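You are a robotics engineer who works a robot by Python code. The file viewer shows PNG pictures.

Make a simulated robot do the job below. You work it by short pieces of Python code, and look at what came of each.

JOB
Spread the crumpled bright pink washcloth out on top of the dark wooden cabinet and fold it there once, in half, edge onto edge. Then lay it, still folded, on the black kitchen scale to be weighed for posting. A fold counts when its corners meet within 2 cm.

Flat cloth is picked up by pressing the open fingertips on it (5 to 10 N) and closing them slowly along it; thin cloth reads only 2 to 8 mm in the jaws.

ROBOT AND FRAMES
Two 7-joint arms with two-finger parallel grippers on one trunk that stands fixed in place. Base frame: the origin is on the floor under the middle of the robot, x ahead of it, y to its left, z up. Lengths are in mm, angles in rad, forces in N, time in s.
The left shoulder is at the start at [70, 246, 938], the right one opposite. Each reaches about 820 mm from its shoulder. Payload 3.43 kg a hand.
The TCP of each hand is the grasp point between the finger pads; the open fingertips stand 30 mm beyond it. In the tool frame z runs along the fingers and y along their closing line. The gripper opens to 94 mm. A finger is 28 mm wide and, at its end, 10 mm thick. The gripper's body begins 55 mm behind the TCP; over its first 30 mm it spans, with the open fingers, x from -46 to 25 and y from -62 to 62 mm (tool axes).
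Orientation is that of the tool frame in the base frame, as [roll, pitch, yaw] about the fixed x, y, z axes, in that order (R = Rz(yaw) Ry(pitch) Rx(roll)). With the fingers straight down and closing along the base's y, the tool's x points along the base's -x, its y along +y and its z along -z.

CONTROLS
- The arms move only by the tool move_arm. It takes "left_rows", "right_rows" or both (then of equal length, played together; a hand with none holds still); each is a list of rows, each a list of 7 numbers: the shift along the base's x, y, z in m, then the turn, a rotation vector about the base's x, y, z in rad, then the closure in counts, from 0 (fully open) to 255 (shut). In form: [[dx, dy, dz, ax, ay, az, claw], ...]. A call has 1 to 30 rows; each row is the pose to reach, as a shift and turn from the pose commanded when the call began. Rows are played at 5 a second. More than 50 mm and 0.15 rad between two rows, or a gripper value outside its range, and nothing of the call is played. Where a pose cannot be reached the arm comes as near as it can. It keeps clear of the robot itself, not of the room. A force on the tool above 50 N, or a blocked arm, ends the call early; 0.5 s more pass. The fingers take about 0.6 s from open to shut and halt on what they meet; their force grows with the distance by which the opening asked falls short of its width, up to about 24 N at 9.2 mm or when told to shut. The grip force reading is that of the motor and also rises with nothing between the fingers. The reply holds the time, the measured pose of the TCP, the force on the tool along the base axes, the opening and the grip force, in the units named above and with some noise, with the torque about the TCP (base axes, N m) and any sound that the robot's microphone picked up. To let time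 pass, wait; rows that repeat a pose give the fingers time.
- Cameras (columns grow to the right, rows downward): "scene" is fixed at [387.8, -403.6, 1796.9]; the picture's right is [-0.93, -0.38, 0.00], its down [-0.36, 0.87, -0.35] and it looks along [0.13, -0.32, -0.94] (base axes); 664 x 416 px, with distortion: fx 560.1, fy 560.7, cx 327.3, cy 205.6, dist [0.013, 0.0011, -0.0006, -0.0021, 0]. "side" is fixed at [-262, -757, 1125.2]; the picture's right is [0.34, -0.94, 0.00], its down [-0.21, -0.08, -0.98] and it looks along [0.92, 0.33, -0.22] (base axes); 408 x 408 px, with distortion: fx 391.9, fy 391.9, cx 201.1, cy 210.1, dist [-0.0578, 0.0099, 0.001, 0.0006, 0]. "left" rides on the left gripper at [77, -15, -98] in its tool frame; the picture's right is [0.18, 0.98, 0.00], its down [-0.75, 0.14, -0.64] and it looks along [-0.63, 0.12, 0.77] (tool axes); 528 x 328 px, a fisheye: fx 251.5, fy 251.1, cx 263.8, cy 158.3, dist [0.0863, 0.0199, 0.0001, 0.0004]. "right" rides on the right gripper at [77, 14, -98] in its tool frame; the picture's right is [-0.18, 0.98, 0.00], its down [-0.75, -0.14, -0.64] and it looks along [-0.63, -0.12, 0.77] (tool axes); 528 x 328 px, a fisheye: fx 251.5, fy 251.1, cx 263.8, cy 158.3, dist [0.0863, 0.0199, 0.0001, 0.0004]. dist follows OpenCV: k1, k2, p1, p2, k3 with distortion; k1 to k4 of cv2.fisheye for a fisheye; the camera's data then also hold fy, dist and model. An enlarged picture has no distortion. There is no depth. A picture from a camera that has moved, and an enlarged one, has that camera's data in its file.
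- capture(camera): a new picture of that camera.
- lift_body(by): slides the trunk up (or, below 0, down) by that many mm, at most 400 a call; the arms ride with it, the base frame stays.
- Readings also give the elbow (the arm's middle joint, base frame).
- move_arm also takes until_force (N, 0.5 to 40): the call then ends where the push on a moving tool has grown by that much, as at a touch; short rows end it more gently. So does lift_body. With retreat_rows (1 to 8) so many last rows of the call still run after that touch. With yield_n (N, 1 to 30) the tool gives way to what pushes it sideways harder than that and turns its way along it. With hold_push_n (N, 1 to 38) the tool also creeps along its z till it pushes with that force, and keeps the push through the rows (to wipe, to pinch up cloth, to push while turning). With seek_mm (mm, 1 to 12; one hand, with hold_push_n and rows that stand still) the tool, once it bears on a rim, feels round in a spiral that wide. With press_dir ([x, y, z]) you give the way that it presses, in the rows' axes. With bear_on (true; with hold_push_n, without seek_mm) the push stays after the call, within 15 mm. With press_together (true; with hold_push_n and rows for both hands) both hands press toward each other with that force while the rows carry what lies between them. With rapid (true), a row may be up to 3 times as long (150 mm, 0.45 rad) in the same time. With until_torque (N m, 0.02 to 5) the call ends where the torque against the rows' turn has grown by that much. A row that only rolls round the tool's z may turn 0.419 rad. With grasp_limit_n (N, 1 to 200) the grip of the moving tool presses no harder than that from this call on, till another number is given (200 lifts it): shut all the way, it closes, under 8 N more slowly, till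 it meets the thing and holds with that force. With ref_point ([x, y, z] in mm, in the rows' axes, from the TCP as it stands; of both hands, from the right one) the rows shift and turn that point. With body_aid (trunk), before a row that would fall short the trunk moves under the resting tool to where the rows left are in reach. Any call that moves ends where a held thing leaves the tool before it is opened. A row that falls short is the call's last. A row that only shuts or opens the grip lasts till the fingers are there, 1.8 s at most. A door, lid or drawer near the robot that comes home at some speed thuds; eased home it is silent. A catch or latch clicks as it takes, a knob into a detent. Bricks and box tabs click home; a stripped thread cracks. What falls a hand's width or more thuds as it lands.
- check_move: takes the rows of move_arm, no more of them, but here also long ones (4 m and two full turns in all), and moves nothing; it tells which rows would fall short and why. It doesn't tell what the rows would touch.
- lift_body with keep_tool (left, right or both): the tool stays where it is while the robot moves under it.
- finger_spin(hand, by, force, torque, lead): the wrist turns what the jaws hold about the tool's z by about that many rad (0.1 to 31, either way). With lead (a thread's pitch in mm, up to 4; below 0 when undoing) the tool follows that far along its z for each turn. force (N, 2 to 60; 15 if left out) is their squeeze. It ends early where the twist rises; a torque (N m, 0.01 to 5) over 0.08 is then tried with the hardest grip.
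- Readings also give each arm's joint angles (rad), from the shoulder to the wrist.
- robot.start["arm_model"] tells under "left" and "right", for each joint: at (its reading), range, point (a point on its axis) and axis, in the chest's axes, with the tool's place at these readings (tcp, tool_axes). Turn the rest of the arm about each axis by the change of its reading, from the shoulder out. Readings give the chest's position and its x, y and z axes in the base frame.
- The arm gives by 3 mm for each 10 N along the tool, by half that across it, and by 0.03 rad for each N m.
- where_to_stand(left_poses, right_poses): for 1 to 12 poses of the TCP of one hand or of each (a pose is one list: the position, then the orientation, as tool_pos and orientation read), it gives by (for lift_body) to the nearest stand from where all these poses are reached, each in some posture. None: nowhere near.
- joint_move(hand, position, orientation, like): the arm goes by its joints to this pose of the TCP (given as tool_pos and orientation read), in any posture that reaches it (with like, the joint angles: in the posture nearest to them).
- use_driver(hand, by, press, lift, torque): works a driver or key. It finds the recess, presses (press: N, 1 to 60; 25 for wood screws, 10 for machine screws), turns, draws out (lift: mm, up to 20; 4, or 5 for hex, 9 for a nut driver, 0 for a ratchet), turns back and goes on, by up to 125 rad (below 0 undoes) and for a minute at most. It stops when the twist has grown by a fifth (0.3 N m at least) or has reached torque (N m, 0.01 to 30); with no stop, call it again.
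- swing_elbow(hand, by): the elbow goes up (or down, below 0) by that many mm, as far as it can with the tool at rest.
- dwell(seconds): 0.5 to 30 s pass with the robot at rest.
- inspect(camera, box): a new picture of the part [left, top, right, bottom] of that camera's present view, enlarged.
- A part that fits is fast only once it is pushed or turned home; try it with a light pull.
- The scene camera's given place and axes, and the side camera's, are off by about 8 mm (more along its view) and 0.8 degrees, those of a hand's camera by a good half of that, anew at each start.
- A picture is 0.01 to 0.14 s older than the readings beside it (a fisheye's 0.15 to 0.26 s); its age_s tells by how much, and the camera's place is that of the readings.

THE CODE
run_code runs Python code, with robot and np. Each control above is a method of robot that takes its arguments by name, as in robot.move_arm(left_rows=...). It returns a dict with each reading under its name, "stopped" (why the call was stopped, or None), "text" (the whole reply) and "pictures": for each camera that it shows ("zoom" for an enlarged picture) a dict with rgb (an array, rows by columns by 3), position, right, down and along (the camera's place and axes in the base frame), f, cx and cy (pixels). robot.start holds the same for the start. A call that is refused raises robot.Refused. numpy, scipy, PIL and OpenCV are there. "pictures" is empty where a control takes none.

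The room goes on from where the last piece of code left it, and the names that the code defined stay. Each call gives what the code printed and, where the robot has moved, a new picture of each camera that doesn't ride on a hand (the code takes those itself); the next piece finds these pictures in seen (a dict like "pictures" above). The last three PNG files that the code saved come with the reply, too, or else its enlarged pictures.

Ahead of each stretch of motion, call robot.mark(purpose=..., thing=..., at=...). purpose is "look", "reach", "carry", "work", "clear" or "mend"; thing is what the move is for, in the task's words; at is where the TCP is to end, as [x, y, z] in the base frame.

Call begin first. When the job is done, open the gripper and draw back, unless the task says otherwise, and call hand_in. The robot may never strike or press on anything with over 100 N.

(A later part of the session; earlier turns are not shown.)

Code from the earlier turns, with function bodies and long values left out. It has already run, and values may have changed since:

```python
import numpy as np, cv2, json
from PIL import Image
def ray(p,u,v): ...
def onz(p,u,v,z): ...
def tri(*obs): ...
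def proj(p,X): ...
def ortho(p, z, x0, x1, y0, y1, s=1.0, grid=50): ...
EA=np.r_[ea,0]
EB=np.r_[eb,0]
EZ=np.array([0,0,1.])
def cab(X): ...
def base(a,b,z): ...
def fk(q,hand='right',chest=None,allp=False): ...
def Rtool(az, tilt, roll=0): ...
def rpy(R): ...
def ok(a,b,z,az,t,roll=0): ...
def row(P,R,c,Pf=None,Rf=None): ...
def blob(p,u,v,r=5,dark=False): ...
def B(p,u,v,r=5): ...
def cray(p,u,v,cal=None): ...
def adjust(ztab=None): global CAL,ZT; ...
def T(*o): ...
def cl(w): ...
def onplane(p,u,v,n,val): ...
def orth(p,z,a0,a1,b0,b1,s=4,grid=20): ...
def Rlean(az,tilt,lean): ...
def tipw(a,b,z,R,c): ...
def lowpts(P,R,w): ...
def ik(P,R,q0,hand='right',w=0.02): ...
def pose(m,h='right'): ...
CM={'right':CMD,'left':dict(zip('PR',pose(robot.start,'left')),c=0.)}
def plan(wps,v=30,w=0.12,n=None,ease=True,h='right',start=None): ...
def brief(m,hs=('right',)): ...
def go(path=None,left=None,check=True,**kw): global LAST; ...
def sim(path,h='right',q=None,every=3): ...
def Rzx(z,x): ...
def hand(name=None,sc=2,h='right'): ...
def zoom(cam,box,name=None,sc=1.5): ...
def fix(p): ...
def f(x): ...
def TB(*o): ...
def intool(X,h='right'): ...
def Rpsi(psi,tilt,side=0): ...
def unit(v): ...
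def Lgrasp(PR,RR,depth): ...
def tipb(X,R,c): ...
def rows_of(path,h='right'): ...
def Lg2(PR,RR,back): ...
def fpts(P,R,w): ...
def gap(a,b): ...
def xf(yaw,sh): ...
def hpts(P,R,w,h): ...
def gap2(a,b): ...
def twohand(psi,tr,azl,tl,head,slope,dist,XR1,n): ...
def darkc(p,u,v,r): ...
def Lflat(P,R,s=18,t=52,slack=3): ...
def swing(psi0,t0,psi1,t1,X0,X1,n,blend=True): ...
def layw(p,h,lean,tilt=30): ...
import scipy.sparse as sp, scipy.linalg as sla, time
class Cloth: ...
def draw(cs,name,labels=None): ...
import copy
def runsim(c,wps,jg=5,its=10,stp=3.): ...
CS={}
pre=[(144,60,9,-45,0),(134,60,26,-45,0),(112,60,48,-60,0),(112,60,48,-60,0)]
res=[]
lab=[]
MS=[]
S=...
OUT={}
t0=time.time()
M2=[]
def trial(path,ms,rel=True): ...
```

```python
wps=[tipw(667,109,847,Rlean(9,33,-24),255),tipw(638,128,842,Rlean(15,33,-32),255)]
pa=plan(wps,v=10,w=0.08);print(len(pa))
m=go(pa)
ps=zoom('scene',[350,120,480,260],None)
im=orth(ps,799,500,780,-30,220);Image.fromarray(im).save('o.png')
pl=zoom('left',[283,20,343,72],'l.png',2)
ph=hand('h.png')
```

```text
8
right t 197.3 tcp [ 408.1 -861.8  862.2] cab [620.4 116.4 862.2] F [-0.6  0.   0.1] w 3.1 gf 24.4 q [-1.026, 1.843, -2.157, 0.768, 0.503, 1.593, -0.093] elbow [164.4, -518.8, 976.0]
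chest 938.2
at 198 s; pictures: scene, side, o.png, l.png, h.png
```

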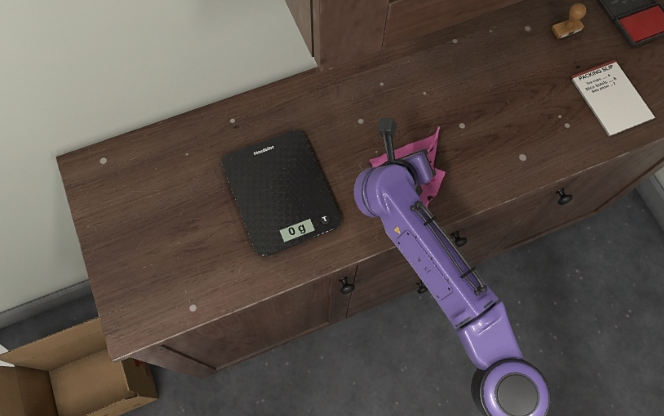

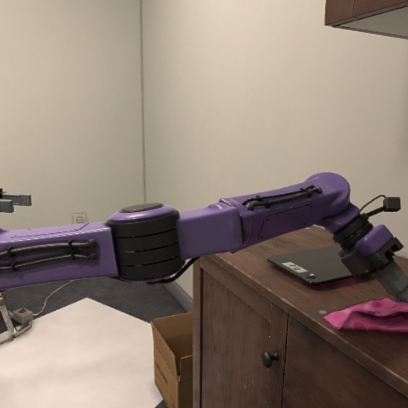

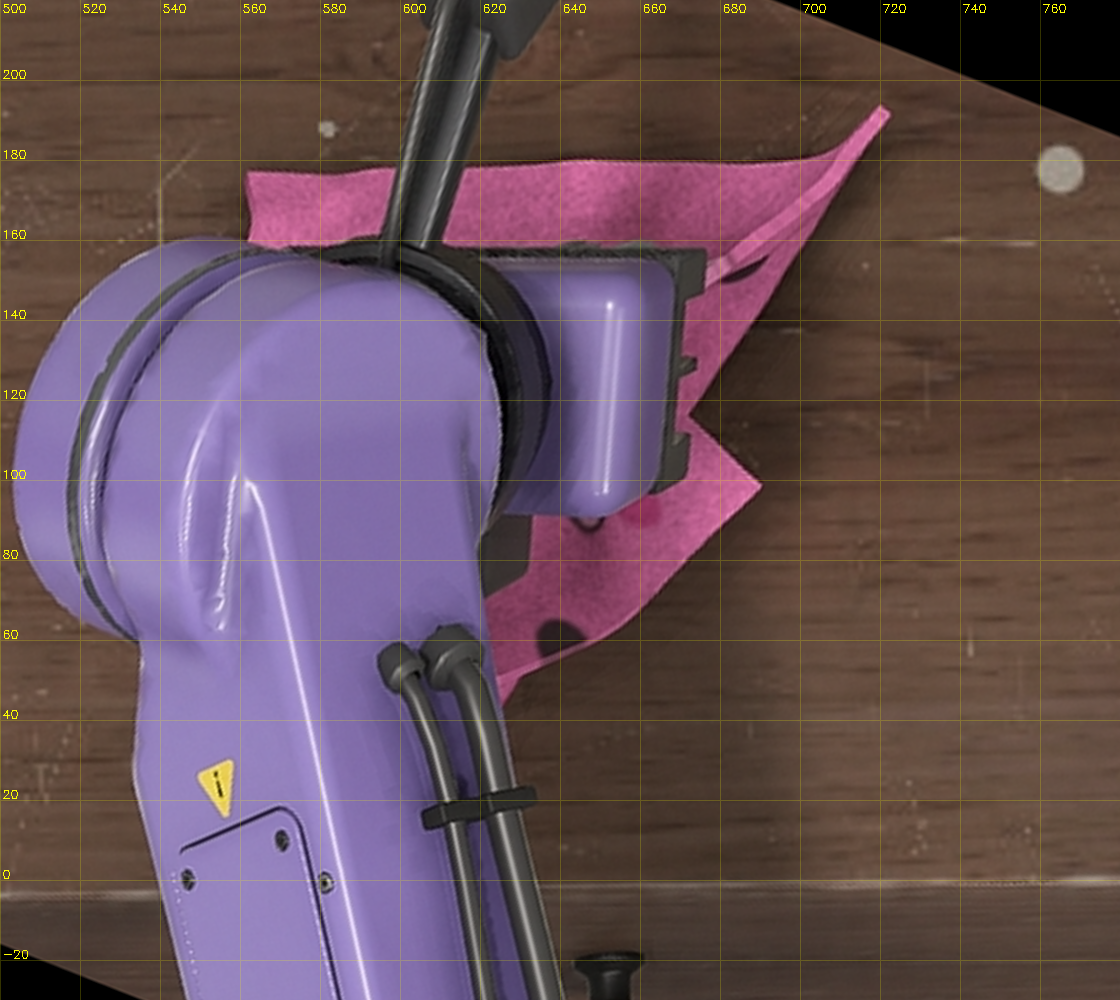

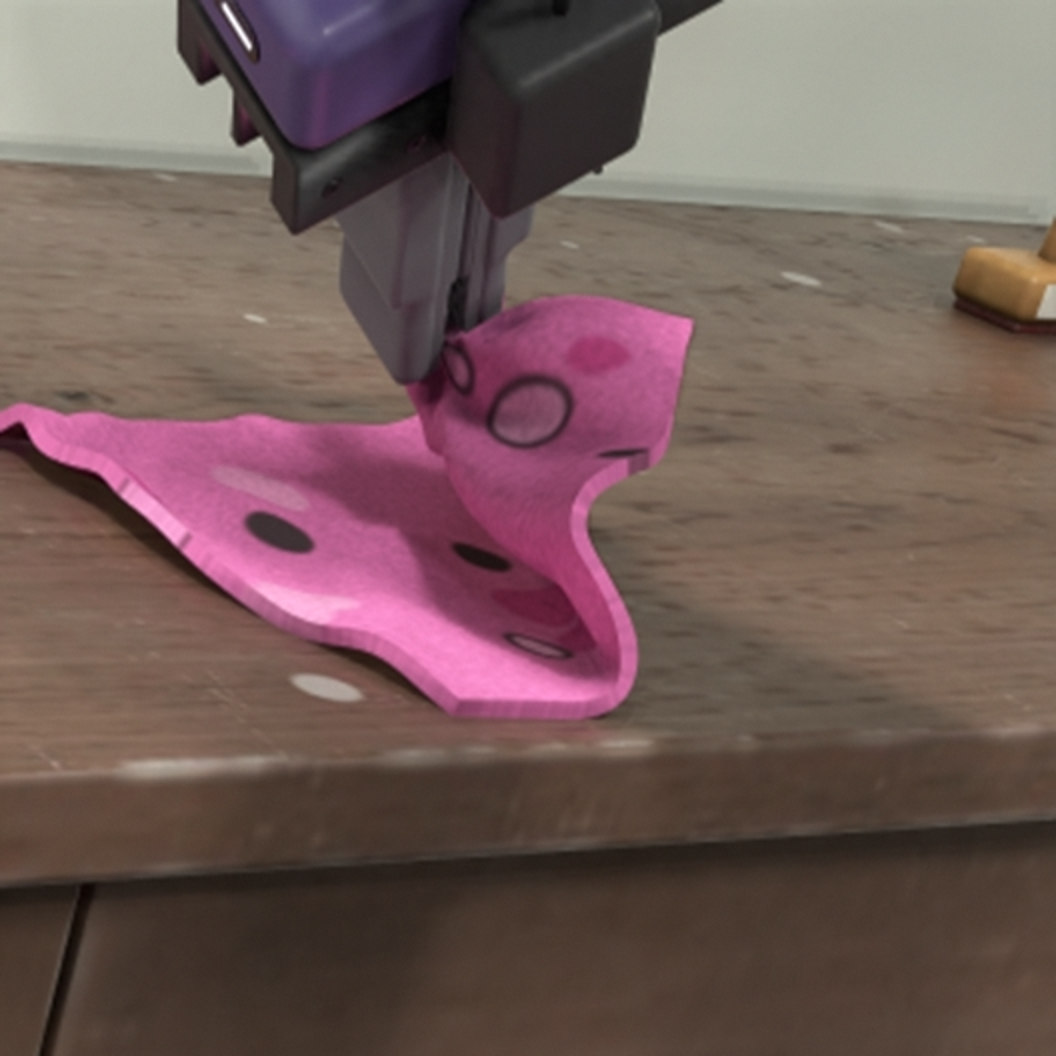

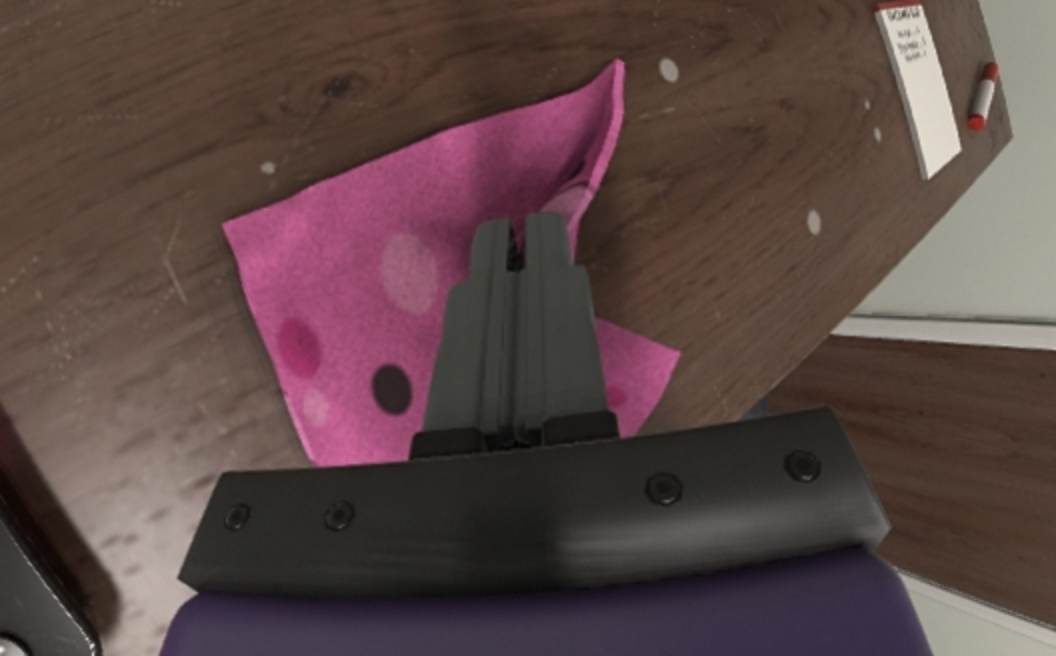

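```python
X=lambda a,b:proj(fix(ps),base(a,b,799)[None])[0]
print('FL',T((ph,680/2,353/2),(pl,692/2,320/2)),T((ps,*X(690,98.5)),(pl,692/2,320/2)))
print('FR',T((ph,619/2,61/2),(ps,*X(721,192))))
print('black edge dot',T((ps,*X(641,57)),(pl,625/2,457/2)))
print('near-left',onplane(pl,457/2,699/2,'z',796.7),'far-left',onplane(ph,223/2,224/2,'z',801))
pd=zoom('side',[318,270,408,360],'d.png',2.4)
ph2=zoom('right',[230,10,360,230],'h.png',1.6)
```

```text
FL (array([670.2,  81.8, 850.3]), [4.1, 4.1]) (array([670.9,  84.1, 847. ]), [1.7, 1.7])
FR (array([707.5, 178.6, 833.3]), [1.0, 1.0])
black edge dot (array([628.8,  50.7, 829.8]), [3.2, 3.2])
near-left [559.5  15.4 796.7] far-left [563.3 176.3 801. ]
at 198 s; pictures: d.png, h.png
```

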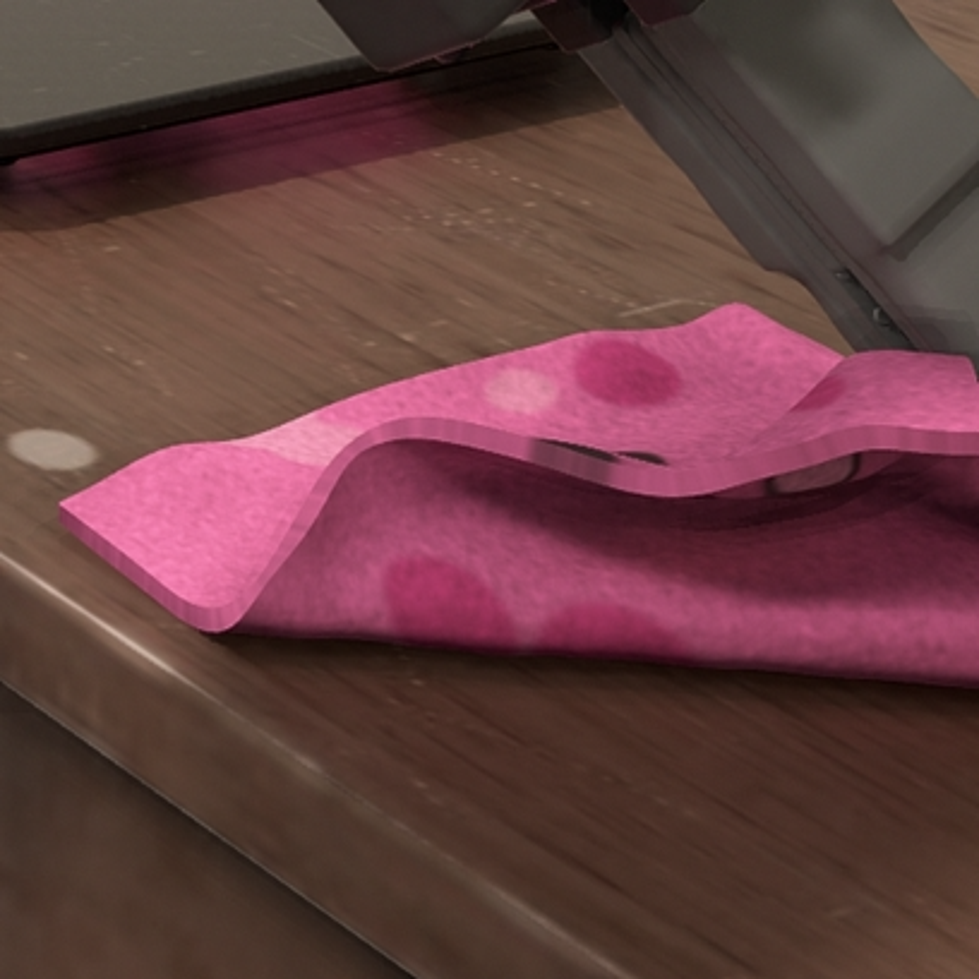

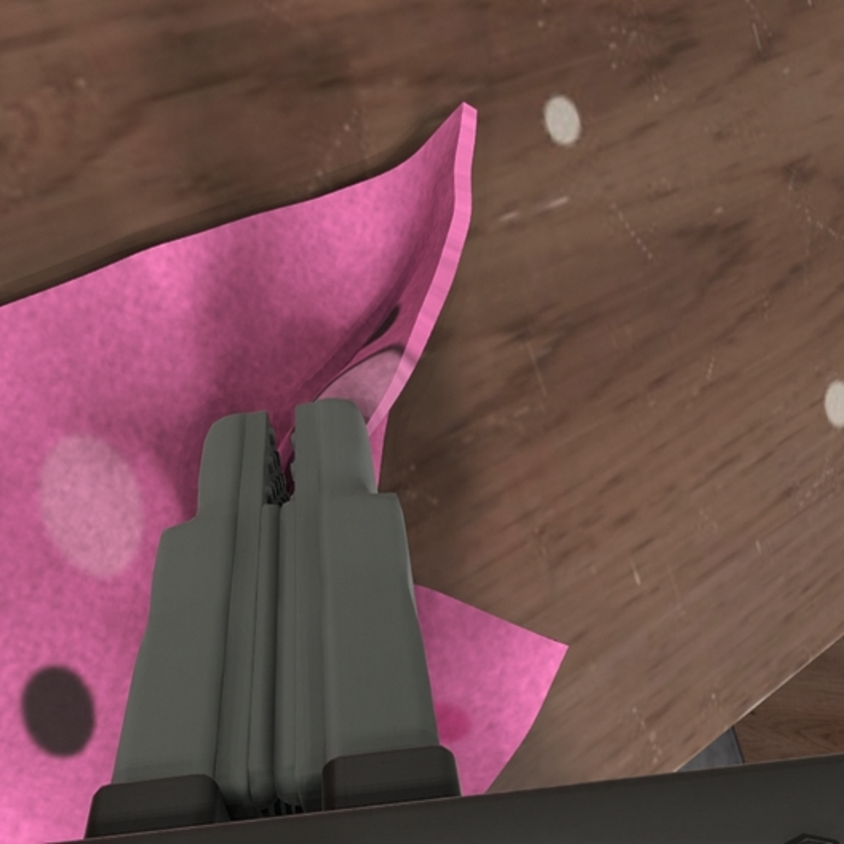

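```python
class Cloth2(Cloth):
    def crease(s,Phi,p0=(.153,.058),p1=(.075,0.),w=.018):
        p0=np.array(p0);p1=np.array(p1);t=unit(p1-p0);nn=np.array([-t[1],t[0]])
        if nn@(np.array([.165,0])-p0)<0: nn=-nn
        X=s.x.copy();d=(X[:,:2]-p0)@nn;al=(X[:,:2]-p0)@t
        ss=np.linspace(-.25,.25,2001);ph_=Phi*np.clip((ss+w)/(2*w),0,1);cx=np.cumsum(np.cos(ph_))*(ss[1]-ss[0]);cz=-np.cumsum(np.sin(ph_))*(ss[1]-ss[0])
        X[:,:2]=al[:,None]*t+np.interp(d,ss,cx)[:,None]*nn;X[:,2]=np.interp(d,ss,cz)
        s.th0=Cloth.ang(s,X)
    th0=0.
    def ang(s,x,g=False):
        r=Cloth.ang(s,x,g)
        return (r[0]-s.th0,r[1]) if g else r-s.th0
pre1=[(144,60,9,-45,0),(134,62,26,-45,0),(112,66,48,-60,0),(112,66,48,-60,0)]
pre2=[(108,89,47,-62,-6),(74,107,43,-70,-12),(74,107,43,-70,-12)]
t0=time.time();M3=[];res=[];lab=[]
for D,kf,kd,dg in ((7e-6,10,5,-1),(1.0e-5,10,3,-1),(1.4e-5,10,3,-1),(8e-6,10,3,0)):
  for Phi in (0.6,1.1,1.6):
    c=Cloth2(n=14,D=D,kf=kf,kd=kd,ks=40,diag=dg,mu=.8);c.crease(Phi);c.th=c.ang(c.x)
    runsim(c,pre1,stp=4,its=8);x=c.x*1000;s='%g %g %d Phi %.1f | %s %s'%(D,kd,dg,Phi,np.round(x[c.idx[-1,0]]),np.round(x[c.idx[-1,-1]]))
    runsim(c,pre2,stp=4,its=8);x=c.x*1000;print(s,'|',np.round(x[c.idx[-1,0]]),np.round(x[c.idx[-1,-1]]),np.round(x[c.idx[9,0]]));M3.append(c);res.append(c.x.copy());lab.append('%g %d %.1f'%(D,dg,Phi))
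print('real (143,22,48) (167,152,0) | (111,74,52) (144,172,35) (71,41,32)',time.time()-t0)
draw(res,'sim.png',lab)
```

```text
7e-06 5 -1 Phi 0.6 | [141.  13.  50.] [159. 146.  -0.] | [99. 60. 70.] [144. 175.  23.] [61. 31. 48.]
7e-06 5 -1 Phi 1.1 | [147.  17.  41.] [158. 145.  -0.] | [117.  71.  35.] [143. 175.  24.] [79. 31. 46.]
7e-06 5 -1 Phi 1.6 | [151.  25.  29.] [158. 145.  -0.] | [114.  78.  22.] [143. 175.  24.] [84. 32. 40.]
1e-05 3 -1 Phi 0.6 | [139.  12.  52.] [162. 153.  12.] | [87. 64. 82.] [146. 174.  26.] [64. 29. 48.]
1e-05 3 -1 Phi 1.1 | [143.  14.  48.] [161. 155.  16.] | [114.  67.  59.] [145. 174.  26.] [74. 28. 47.]
1e-05 3 -1 Phi 1.6 | [149.  18.  40.] [161. 156.  17.] | [118.  76.  28.] [145. 173.  26.] [85. 30. 39.]
1.4e-05 3 -1 Phi 0.6 | [139.  12.  53.] [160. 158.  20.] | [86. 67. 85.] [144. 175.  27.] [67. 28. 50.]
1.4e-05 3 -1 Phi 1.1 | [142.  13.  49.] [160. 158.  20.] | [100.  67.  79.] [144. 175.  27.] [71. 28. 49.]
1.4e-05 3 -1 Phi 1.6 | [147.  16.  44.] [160. 158.  22.] | [120.  72.  45.] [143. 174.  28.] [82. 29. 43.]
8e-06 3 0 Phi 0.6 | [146.  24.  31.] [158. 160.  24.] | [103.  80.  13.] [146. 174.  16.] [77. 31. 34.]
8e-06 3 0 Phi 1.1 | [147.  28.  27.] [158. 160.  24.] | [100.  82.  10.] [146. 174.  16.] [78. 32. 31.]
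8e-06 3 0 Phi 1.6 | [145.  37.  16.] [158. 160.  24.] | [97. 84.  7.] [146. 174.  16.] [78. 33. 29.]
real (143,22,48) (167,152,0) | (111,74,52) (144,172,35) (71,41,32) 22.23774290084839
at 198 s; pictures: sim.png
```

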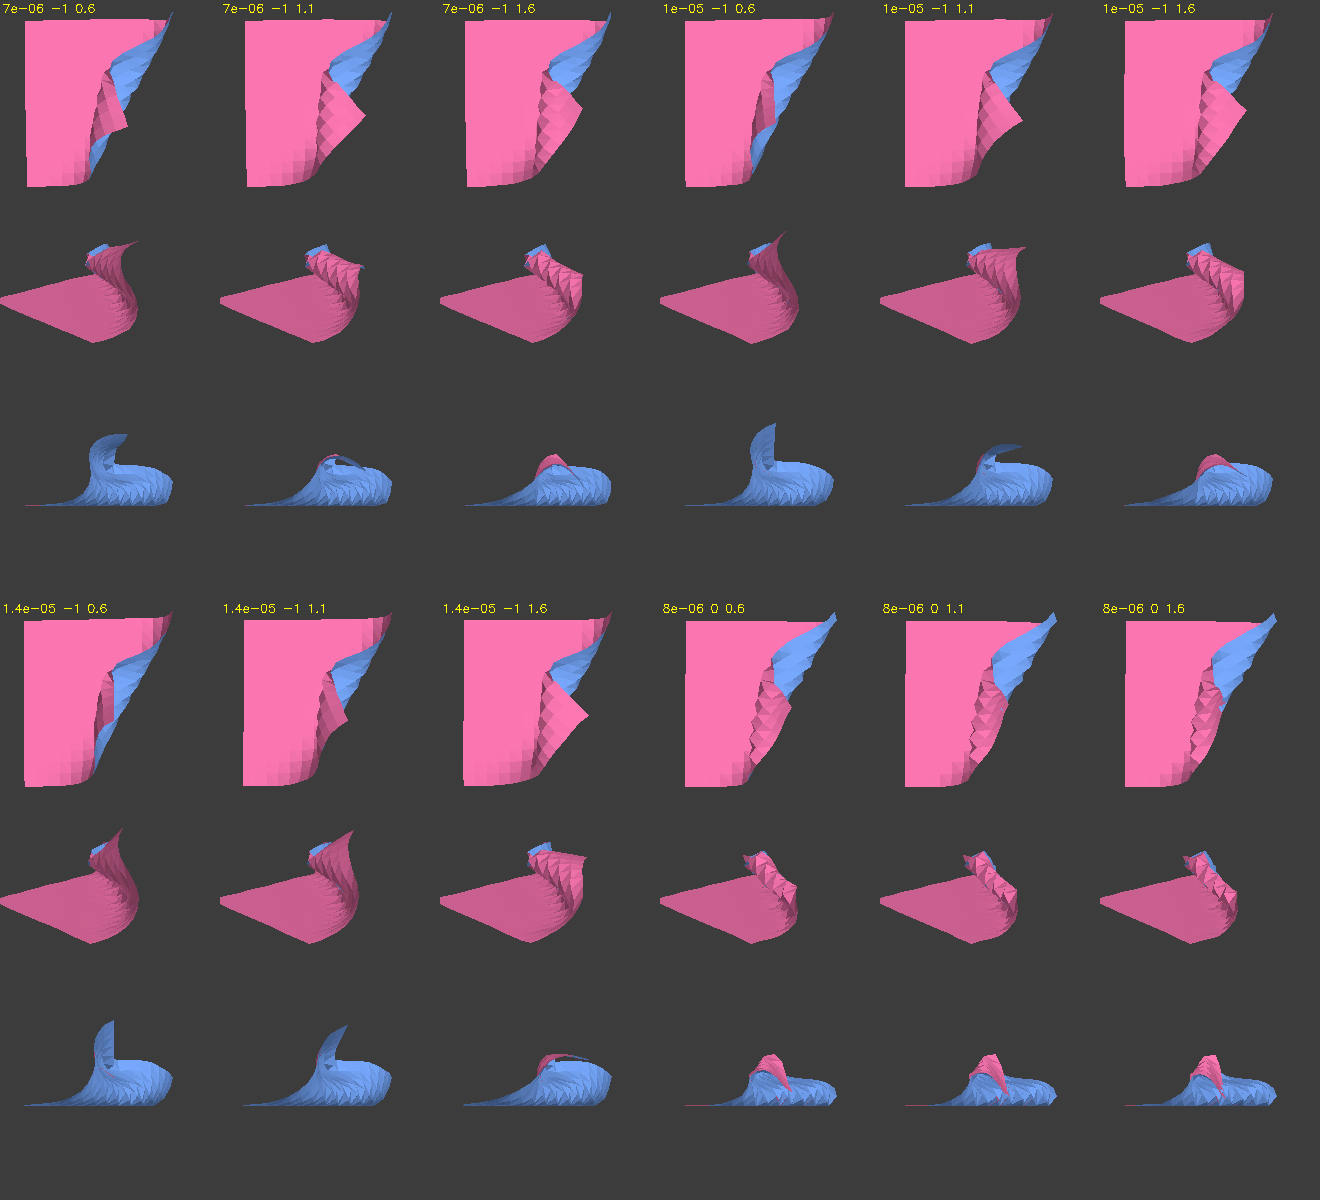

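```python
t0=time.time();MM=[M3[i] for i in (4,8,1)]
S={'P1':[(45,96,33,-80,-12),(14,62,16,-90,0)],
   'P2':[(45,100,33,-80,-12),(28,70,28,-90,0),(38,25,25,-90,15),(14,60,16,-90,0)],
   'P3':[(58,92,22,-85,-10),(35,62,14,-90,0),(14,60,14,-90,0)],
   'P4':[(55,80,38,-80,-5),(55,30,32,-90,15),(30,35,22,-90,10),(14,60,16,-90,0)]}
for k in S:
    print(k);OUT[k]=trial(S[k],MM);print(round(time.time()-t0))
draw(OUT['P1'][0]+OUT['P3'][0][:1]+OUT['P3'][0][-2:]+OUT['P2'][0]+OUT['P4'][0][1:2],'sim.png')
```

```text
P1
  held near [20.  3. 27.] far [ 9. -3.  1.] | free near [ 8. -1. -0.] far [ 8. -1. -0.] [-3. 84.]
  held near [31. 15. 52.] far [ 7. -4.  1.] | free near [11. -4.  4.] far [ 5. -4.  0.] [-4. 85.]
  held near [19.  3. 23.] far [ 8. -2.  0.] | free near [ 6. -0. -0.] far [ 7. -0. -0.] [-2. 84.]
4
P2
  held near [15.  1. 20.] far [-23. -46.  -0.] | free near [ 33. -22.  -0.] far [-23. -46.  -0.] [-3. 84.]
  held near [31. 12. 52.] far [-18. -20.  -0.] | free near [ 19. -16.   4.] far [-18. -19.  -0.] [-4. 85.]
  held near [12.  2. 13.] far [-25. -53.  -0.] | free near [ 33. -22.  -0.] far [-25. -52.  -0.] [-2. 84.]
10
P3
  held near [17.  1. 20.] far [ 9. -5.  0.] | free near [11. -3. -0.] far [ 8. -3. -0.] [-3. 84.]
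  held near [25.  8. 43.] far [ 7. -6.  0.] | free near [14. -5.  4.] far [ 5. -6. -0.] [-4. 85.]
  held near [29. 10. 43.] far [ 8. -4.  0.] | free near [ 9. -2. -0.] far [ 6. -2. -0.] [-2. 83.]
14
P4
  held near [14.  1. 20.] far [-17. -30.  -0.] | free near [ 23. -15.   0.] far [-17. -31.  -0.] [-3. 84.]
  held near [23.  5. 40.] far [-15. -21.   0.] | free near [ 28. -17.   1.] far [-14. -21.   0.] [-4. 85.]
  held near [12.  2. 13.] far [-19. -38.  -0.] | free near [ 21. -14.   0.] far [-19. -37.  -0.] [-2. 84.]
20
at 198 s; pictures: sim.png
```

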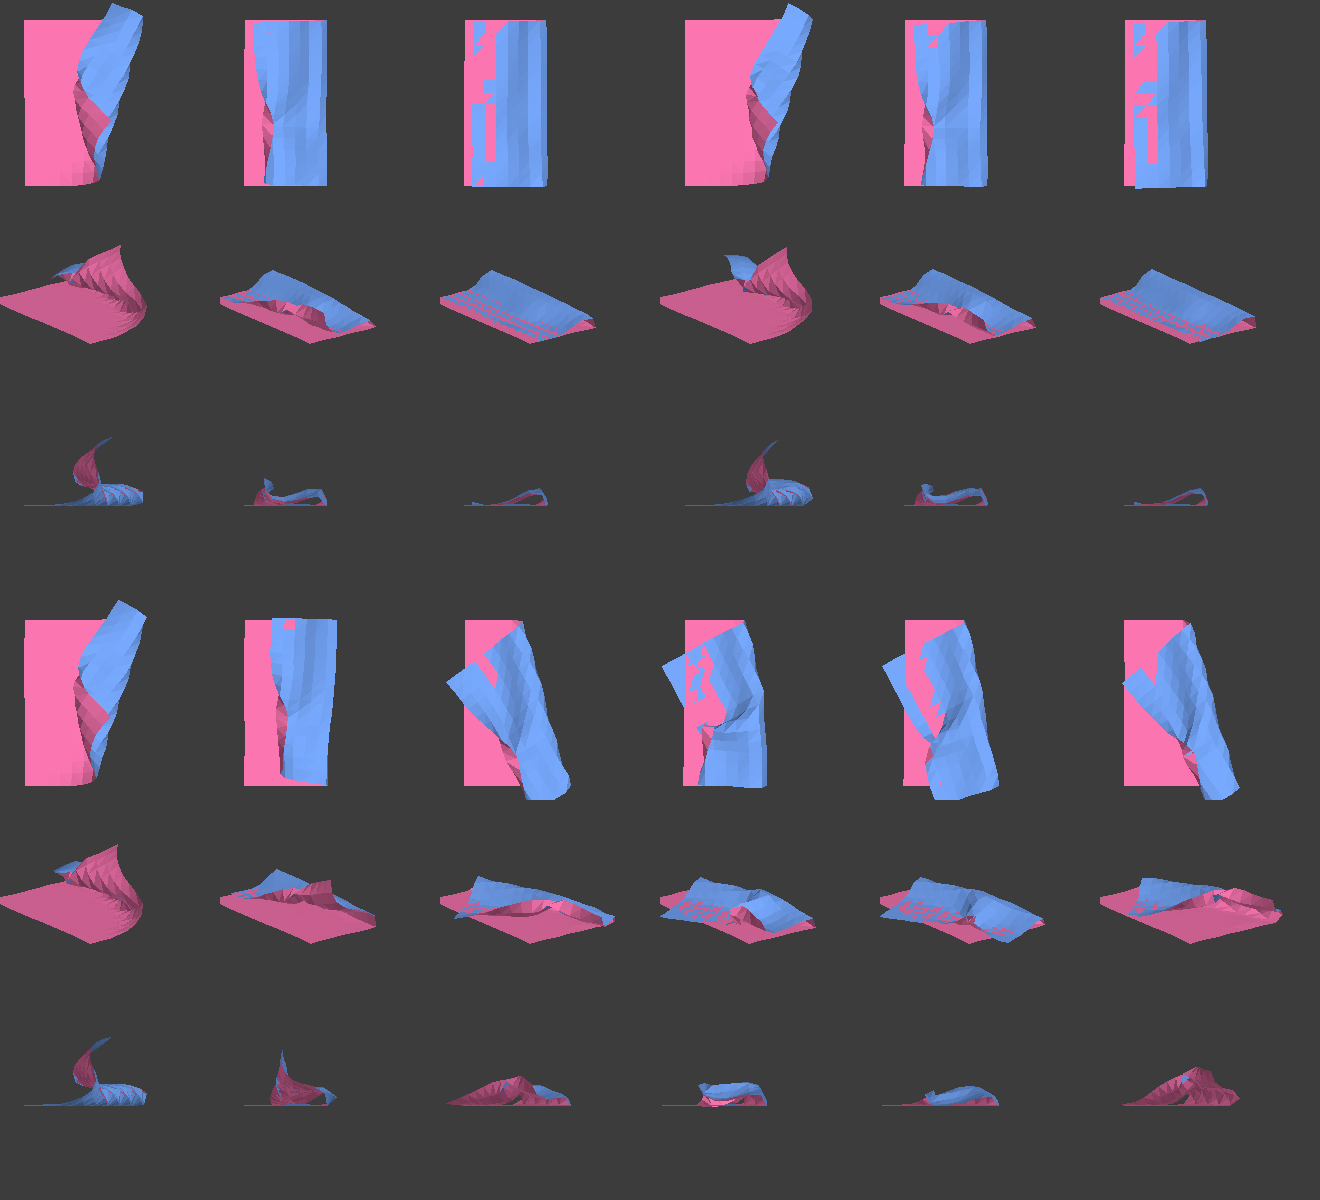

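```python
wps=[tipw(605,118,832,Rlean(14,33,-38),255),tipw(582,99,823,Rlean(7,33,-40),255)]
pa=plan(wps,v=11,w=0.08);print(len(pa),lowpts(*pa[-1][:2],3))
m=go(pa)
ps=zoom('scene',[350,120,480,260],None)
pl=zoom('left',[273,20,333,72],'l.png',2)
pd=zoom('side',[308,270,408,360],'d.png',2.4)
ph=hand('h.png')
```

```text
8 {'tipL': [577.0, 88.0, 810.0], 'tipR': [587.0, 87.0, 818.0], 'body': [490.0, 42.0, 827.0], 'cam': [494.0, 94.0, 913.0]}
right t 199.7 tcp [ 428.6 -799.3  842.3] cab [562.2  85.8 842.3] F [-0.1  0.2 -1. ] w 3.1 gf 24.3 q [-0.939, 1.716, -2.227, 1.18, 0.246, 1.752, -0.068] elbow [135.4, -530.0, 962.6]
chest 938.2
at 200 s; pictures: scene, side, l.png, d.png, h.png
```

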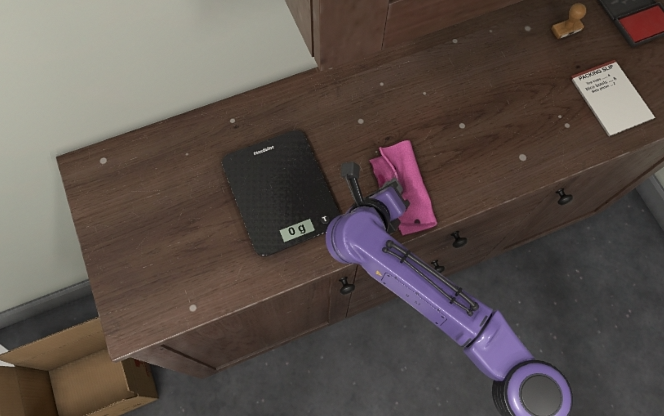

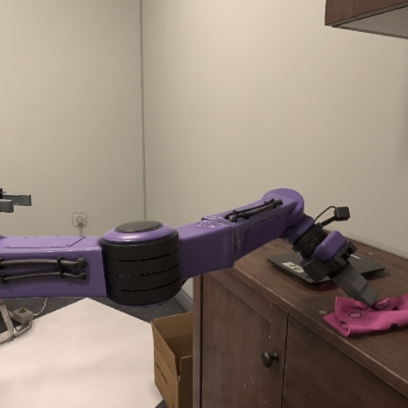

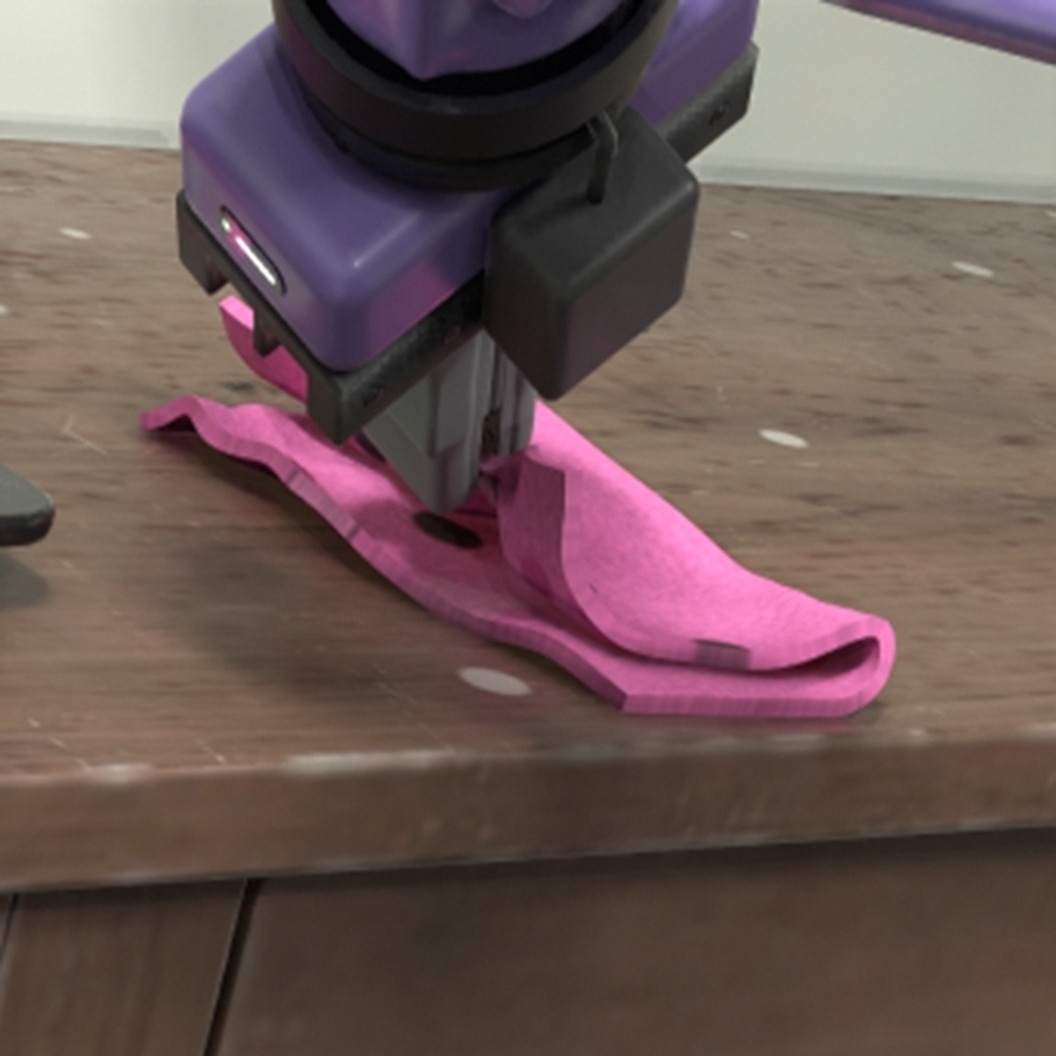

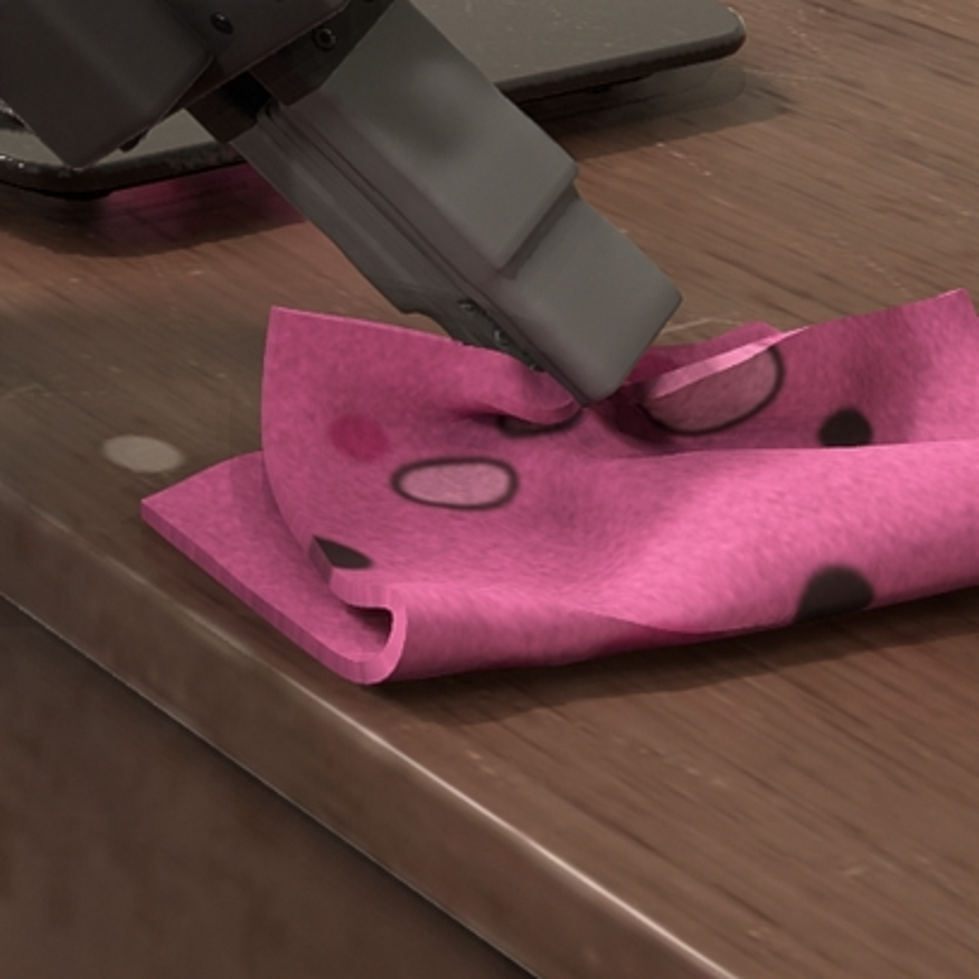

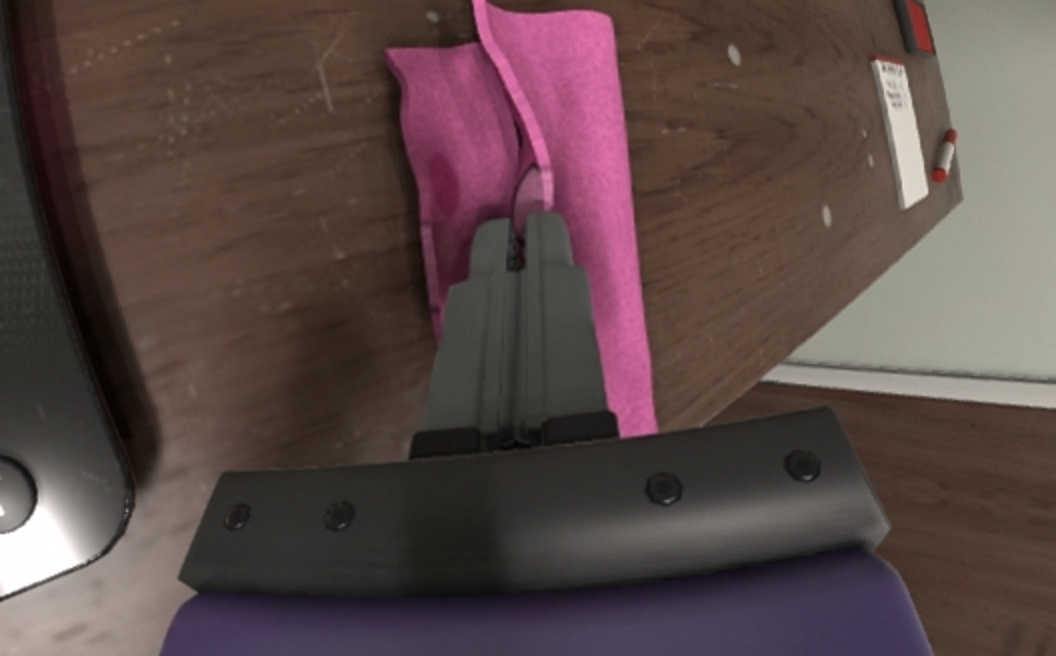

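```python
im=orth(ps,805,520,700,-20,220);Image.fromarray(im).save('o.png')
print('near-left',T((pd,143/2.4,499/2.4),(pl,626/2,695/2)), onplane(pd,143/2.4,499/2.4,'z',800.7))
print('FL',T((pd,273/2.4,307/2.4),(pl,565/2,472/2)))
print('dot',T((pd,325/2.4,552/2.4),(pl,722/2,645/2)))
print('apex near',T((pd,405/2.4,625/2.4),(pl,893/2,648/2)))
print('far-left',onplane(ph,386/2,49/2,'z',801),'apex far',onplane(ph,614/2,25/2,'z',809),'apex mid',onplane(ph,640/2,270/2,'z',809),onplane(ph,657/2,430/2,'z',808))
print('FR',T((pd,962/2.4,290/2.4),(pl,222/2,300/2)))
```

```text
near-left (array([557.1,  14. , 797.9]), [1.1, 1.1]) [559.7  11.9 800.7]
FL (array([554.3,  43.6, 828.7]), [1.0, 1.0])
dot (array([590.9,  24.4, 802.6]), [0.7, 0.7])
apex near (array([623. ,  10.1, 807.9]), [1.7, 1.7])
far-left [564.  175.6 801. ] apex far [661.  182.2 809. ] apex mid [640.9  82.2 809. ] [633.1  16.3 808. ]
FR (array([583.7, 188.3, 817.3]), [1.6, 1.6])
at 200 s; pictures: o.png
```

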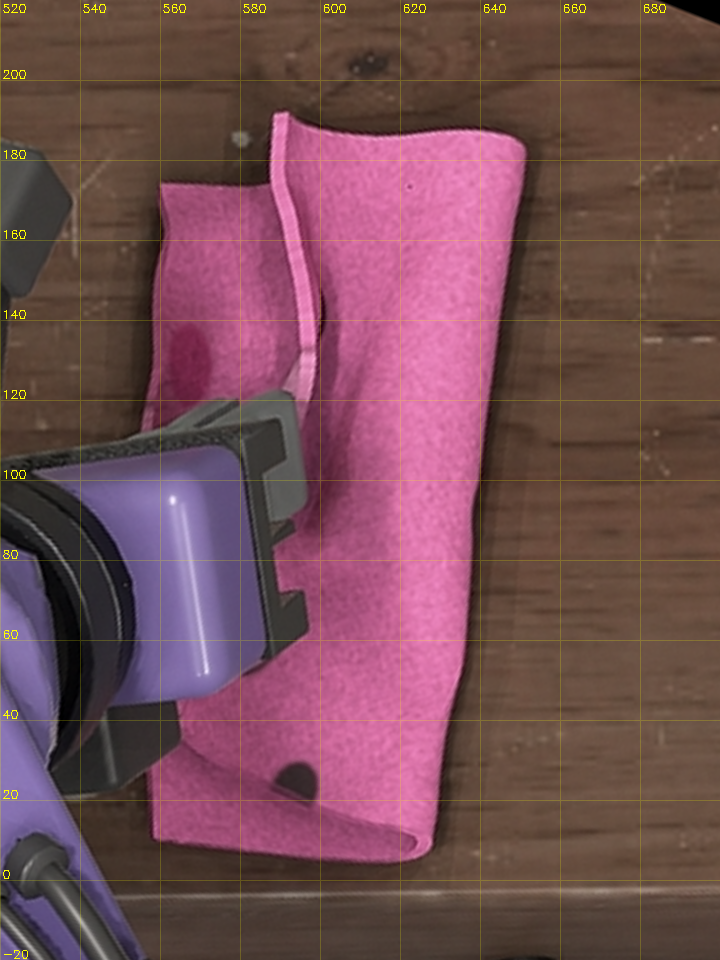

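```python
pa=plan([tipw(590,80,824,Rlean(0,33,-42),255)],v=5,w=0.04);print(len(pa),lowpts(*pa[-1][:2],3))
m=go(pa)
ps=zoom('scene',[350,120,480,260],None)
im=orth(ps,805,520,700,-20,220);Image.fromarray(im).save('o.png')
pl=zoom('left',[273,20,333,72],'l.png',2)
pd=zoom('side',[308,270,408,360],'d.png',2.4)
ph=hand()
```

```text
6 {'tipL': [587.0, 68.0, 811.0], 'tipR': [596.0, 68.0, 819.0], 'body': [505.0, 13.0, 825.0], 'cam': [501.0, 65.0, 911.0]}
right t 201.4 tcp [ 405.6 -791.6  840.8] cab [573.3  64.3 840.8] F [-1.4 -0.1 -0.5] w 3.1 gf 24.1 q [-0.86, 1.522, -2.18, 1.4, 0.082, 1.785, -0.211] elbow [87.9, -538.1, 933.9]
chest 938.2
at 202 s; pictures: scene, side, o.png, l.png, d.png
```

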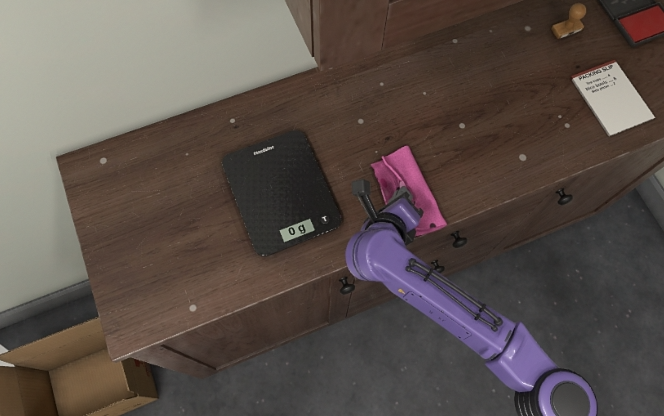

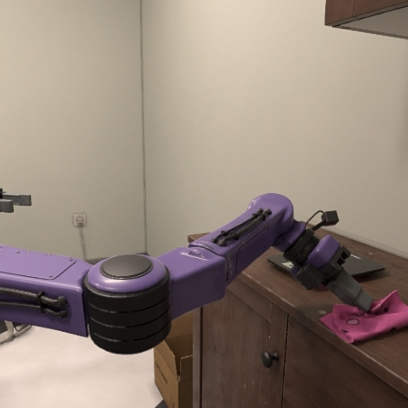

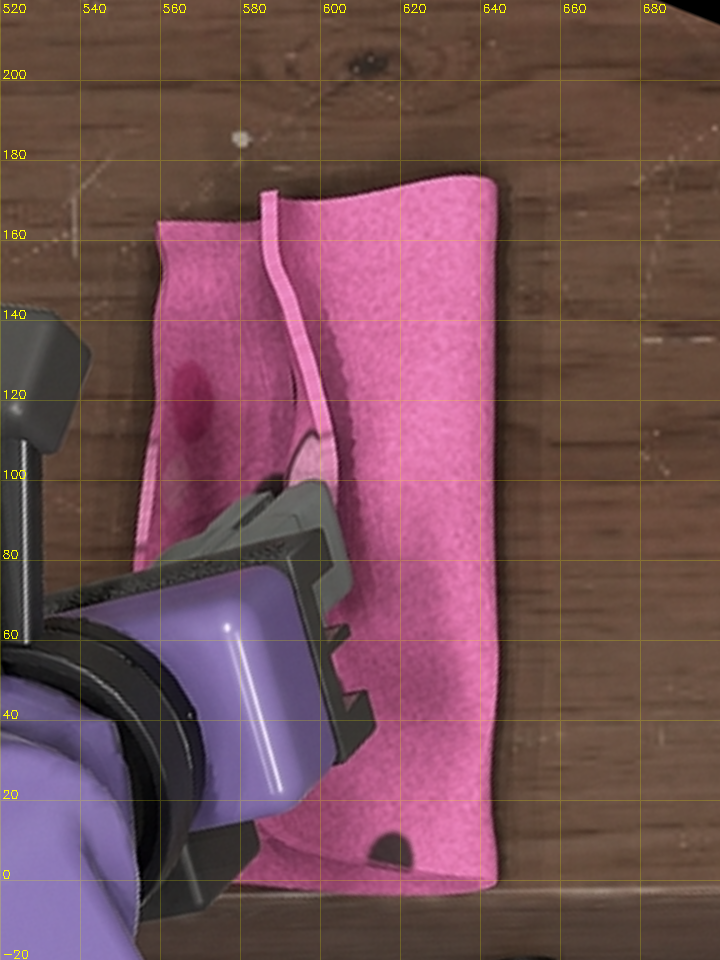

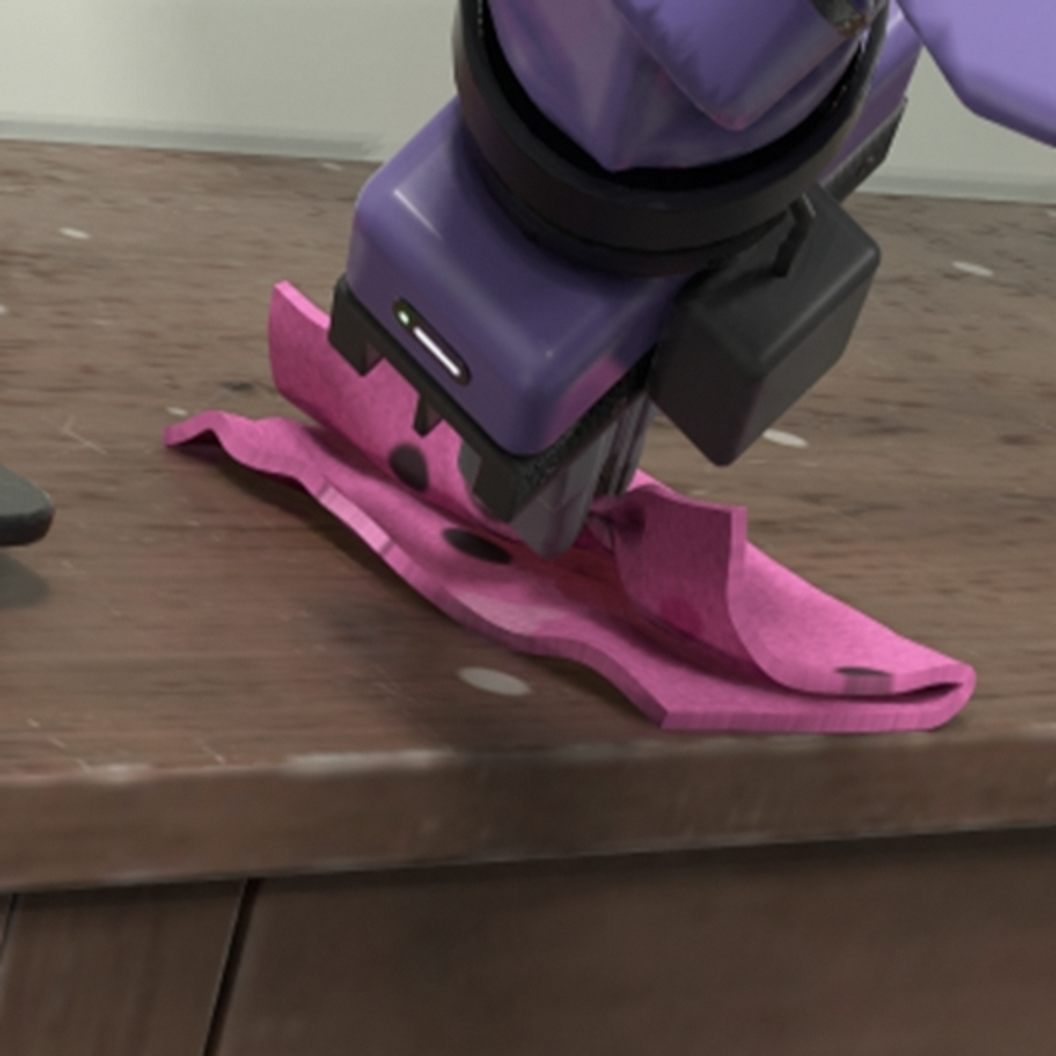

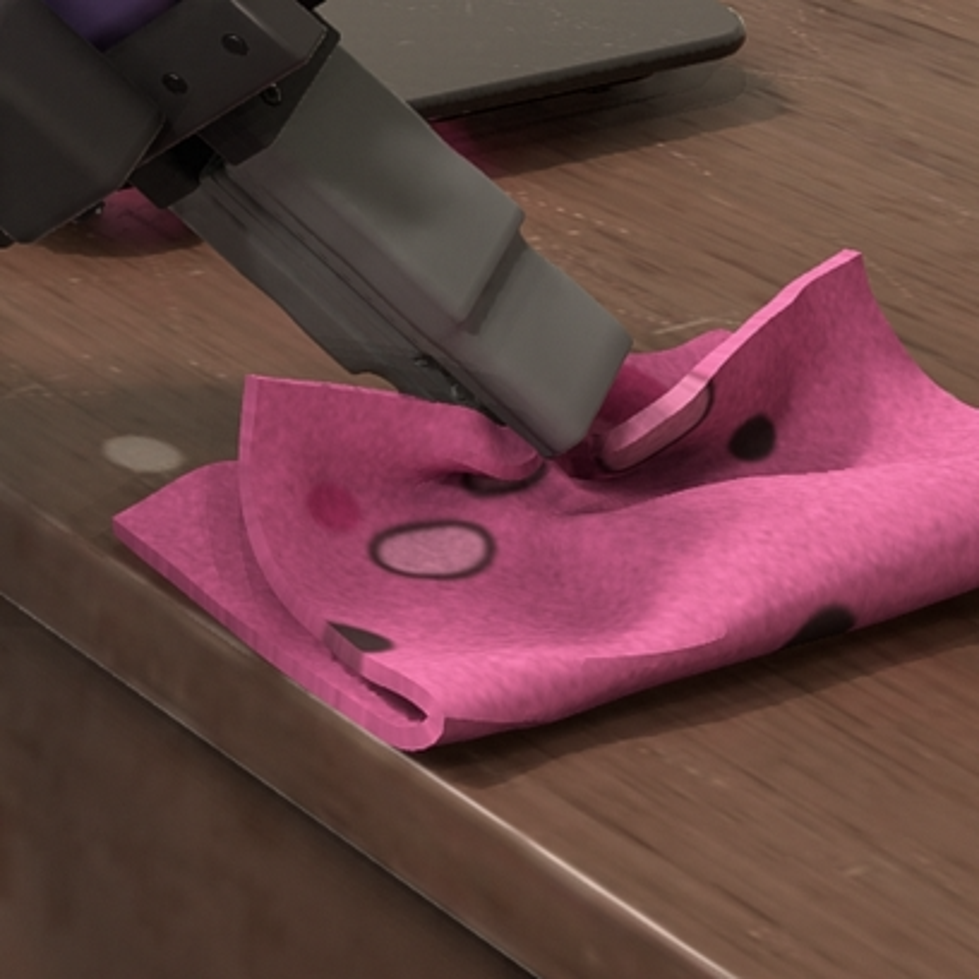

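```python
R0=CM['right']['R'];P0=CM['right']['P']
p1=[(P0+3*R0[:,1],R0,cl(9)),(P0+7*R0[:,1],R0,cl(17)),(P0+7*R0[:,1]-6*EA-2*EB+1*EZ,R0,cl(22))]
Pa=p1[-1][0]
wps=[(Pa-18*EA-6*EB+14*EZ,R0,cl(22)),tipw(574,88,868,Rlean(0,33,-14),cl(22))]
pa=p1+plan(wps,v=15,w=0.12,start=p1[-1])
for P,R,c in pa: l=lowpts(P,R,94*(1-c/255));print(np.round(cab(P+30*R[:,2])),l['tipL'],l['body'])
robot.mark(purpose='clear',thing='pink washcloth, folded on the cabinet',at=[float(x) for x in pa[-1][0]])
m=go(pa)
ps=zoom('scene',[350,120,480,260],None)
im=orth(ps,805,520,700,-20,220);Image.fromarray(im).save('o.png')
pl=zoom('left',[273,20,333,72],'l.png',2)
pd=zoom('side',[308,270,408,360],None,2.4)
ph=hand('h.png')
```

```text
[592.  80. 826.] [587.0, 68.0, 811.0] [508.0, 13.0, 827.0]
[595.  80. 829.] [587.0, 68.0, 811.0] [510.0, 13.0, 830.0]
[589.  78. 830.] [579.0, 66.0, 810.0] [504.0, 11.0, 831.0]
[579.  74. 836.] [569.0, 63.0, 816.0] [494.0, 7.0, 837.0]
[571.  72. 843.] [561.0, 60.0, 823.0] [487.0, 5.0, 844.0]
[570.  72. 848.] [557.0, 61.0, 830.0] [485.0, 5.0, 858.0]
[568.  74. 854.] [554.0, 62.0, 837.0] [485.0, 7.0, 873.0]
[568.  78. 860.] [552.0, 66.0, 844.0] [488.0, 10.0, 887.0]
[570.  83. 864.] [553.0, 71.0, 850.0] [527.0, -2.0, 899.0]
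[574.  88. 868.] [556.0, 76.0, 856.0] [534.0, 3.0, 906.0]
right t 204.1 tcp [ 417.9 -792.7  889.9] cab [565.2  73.7 889.9] F [-0.1 -1.2  0.1] w 22.0 gf 0.2 q [-0.703, 1.531, -2.066, 1.241, 0.461, 1.73, -0.251] elbow [91.1, -538.9, 943.8]
chest 938.2
at 204 s; pictures: scene, side, o.png, l.png, h.png
```

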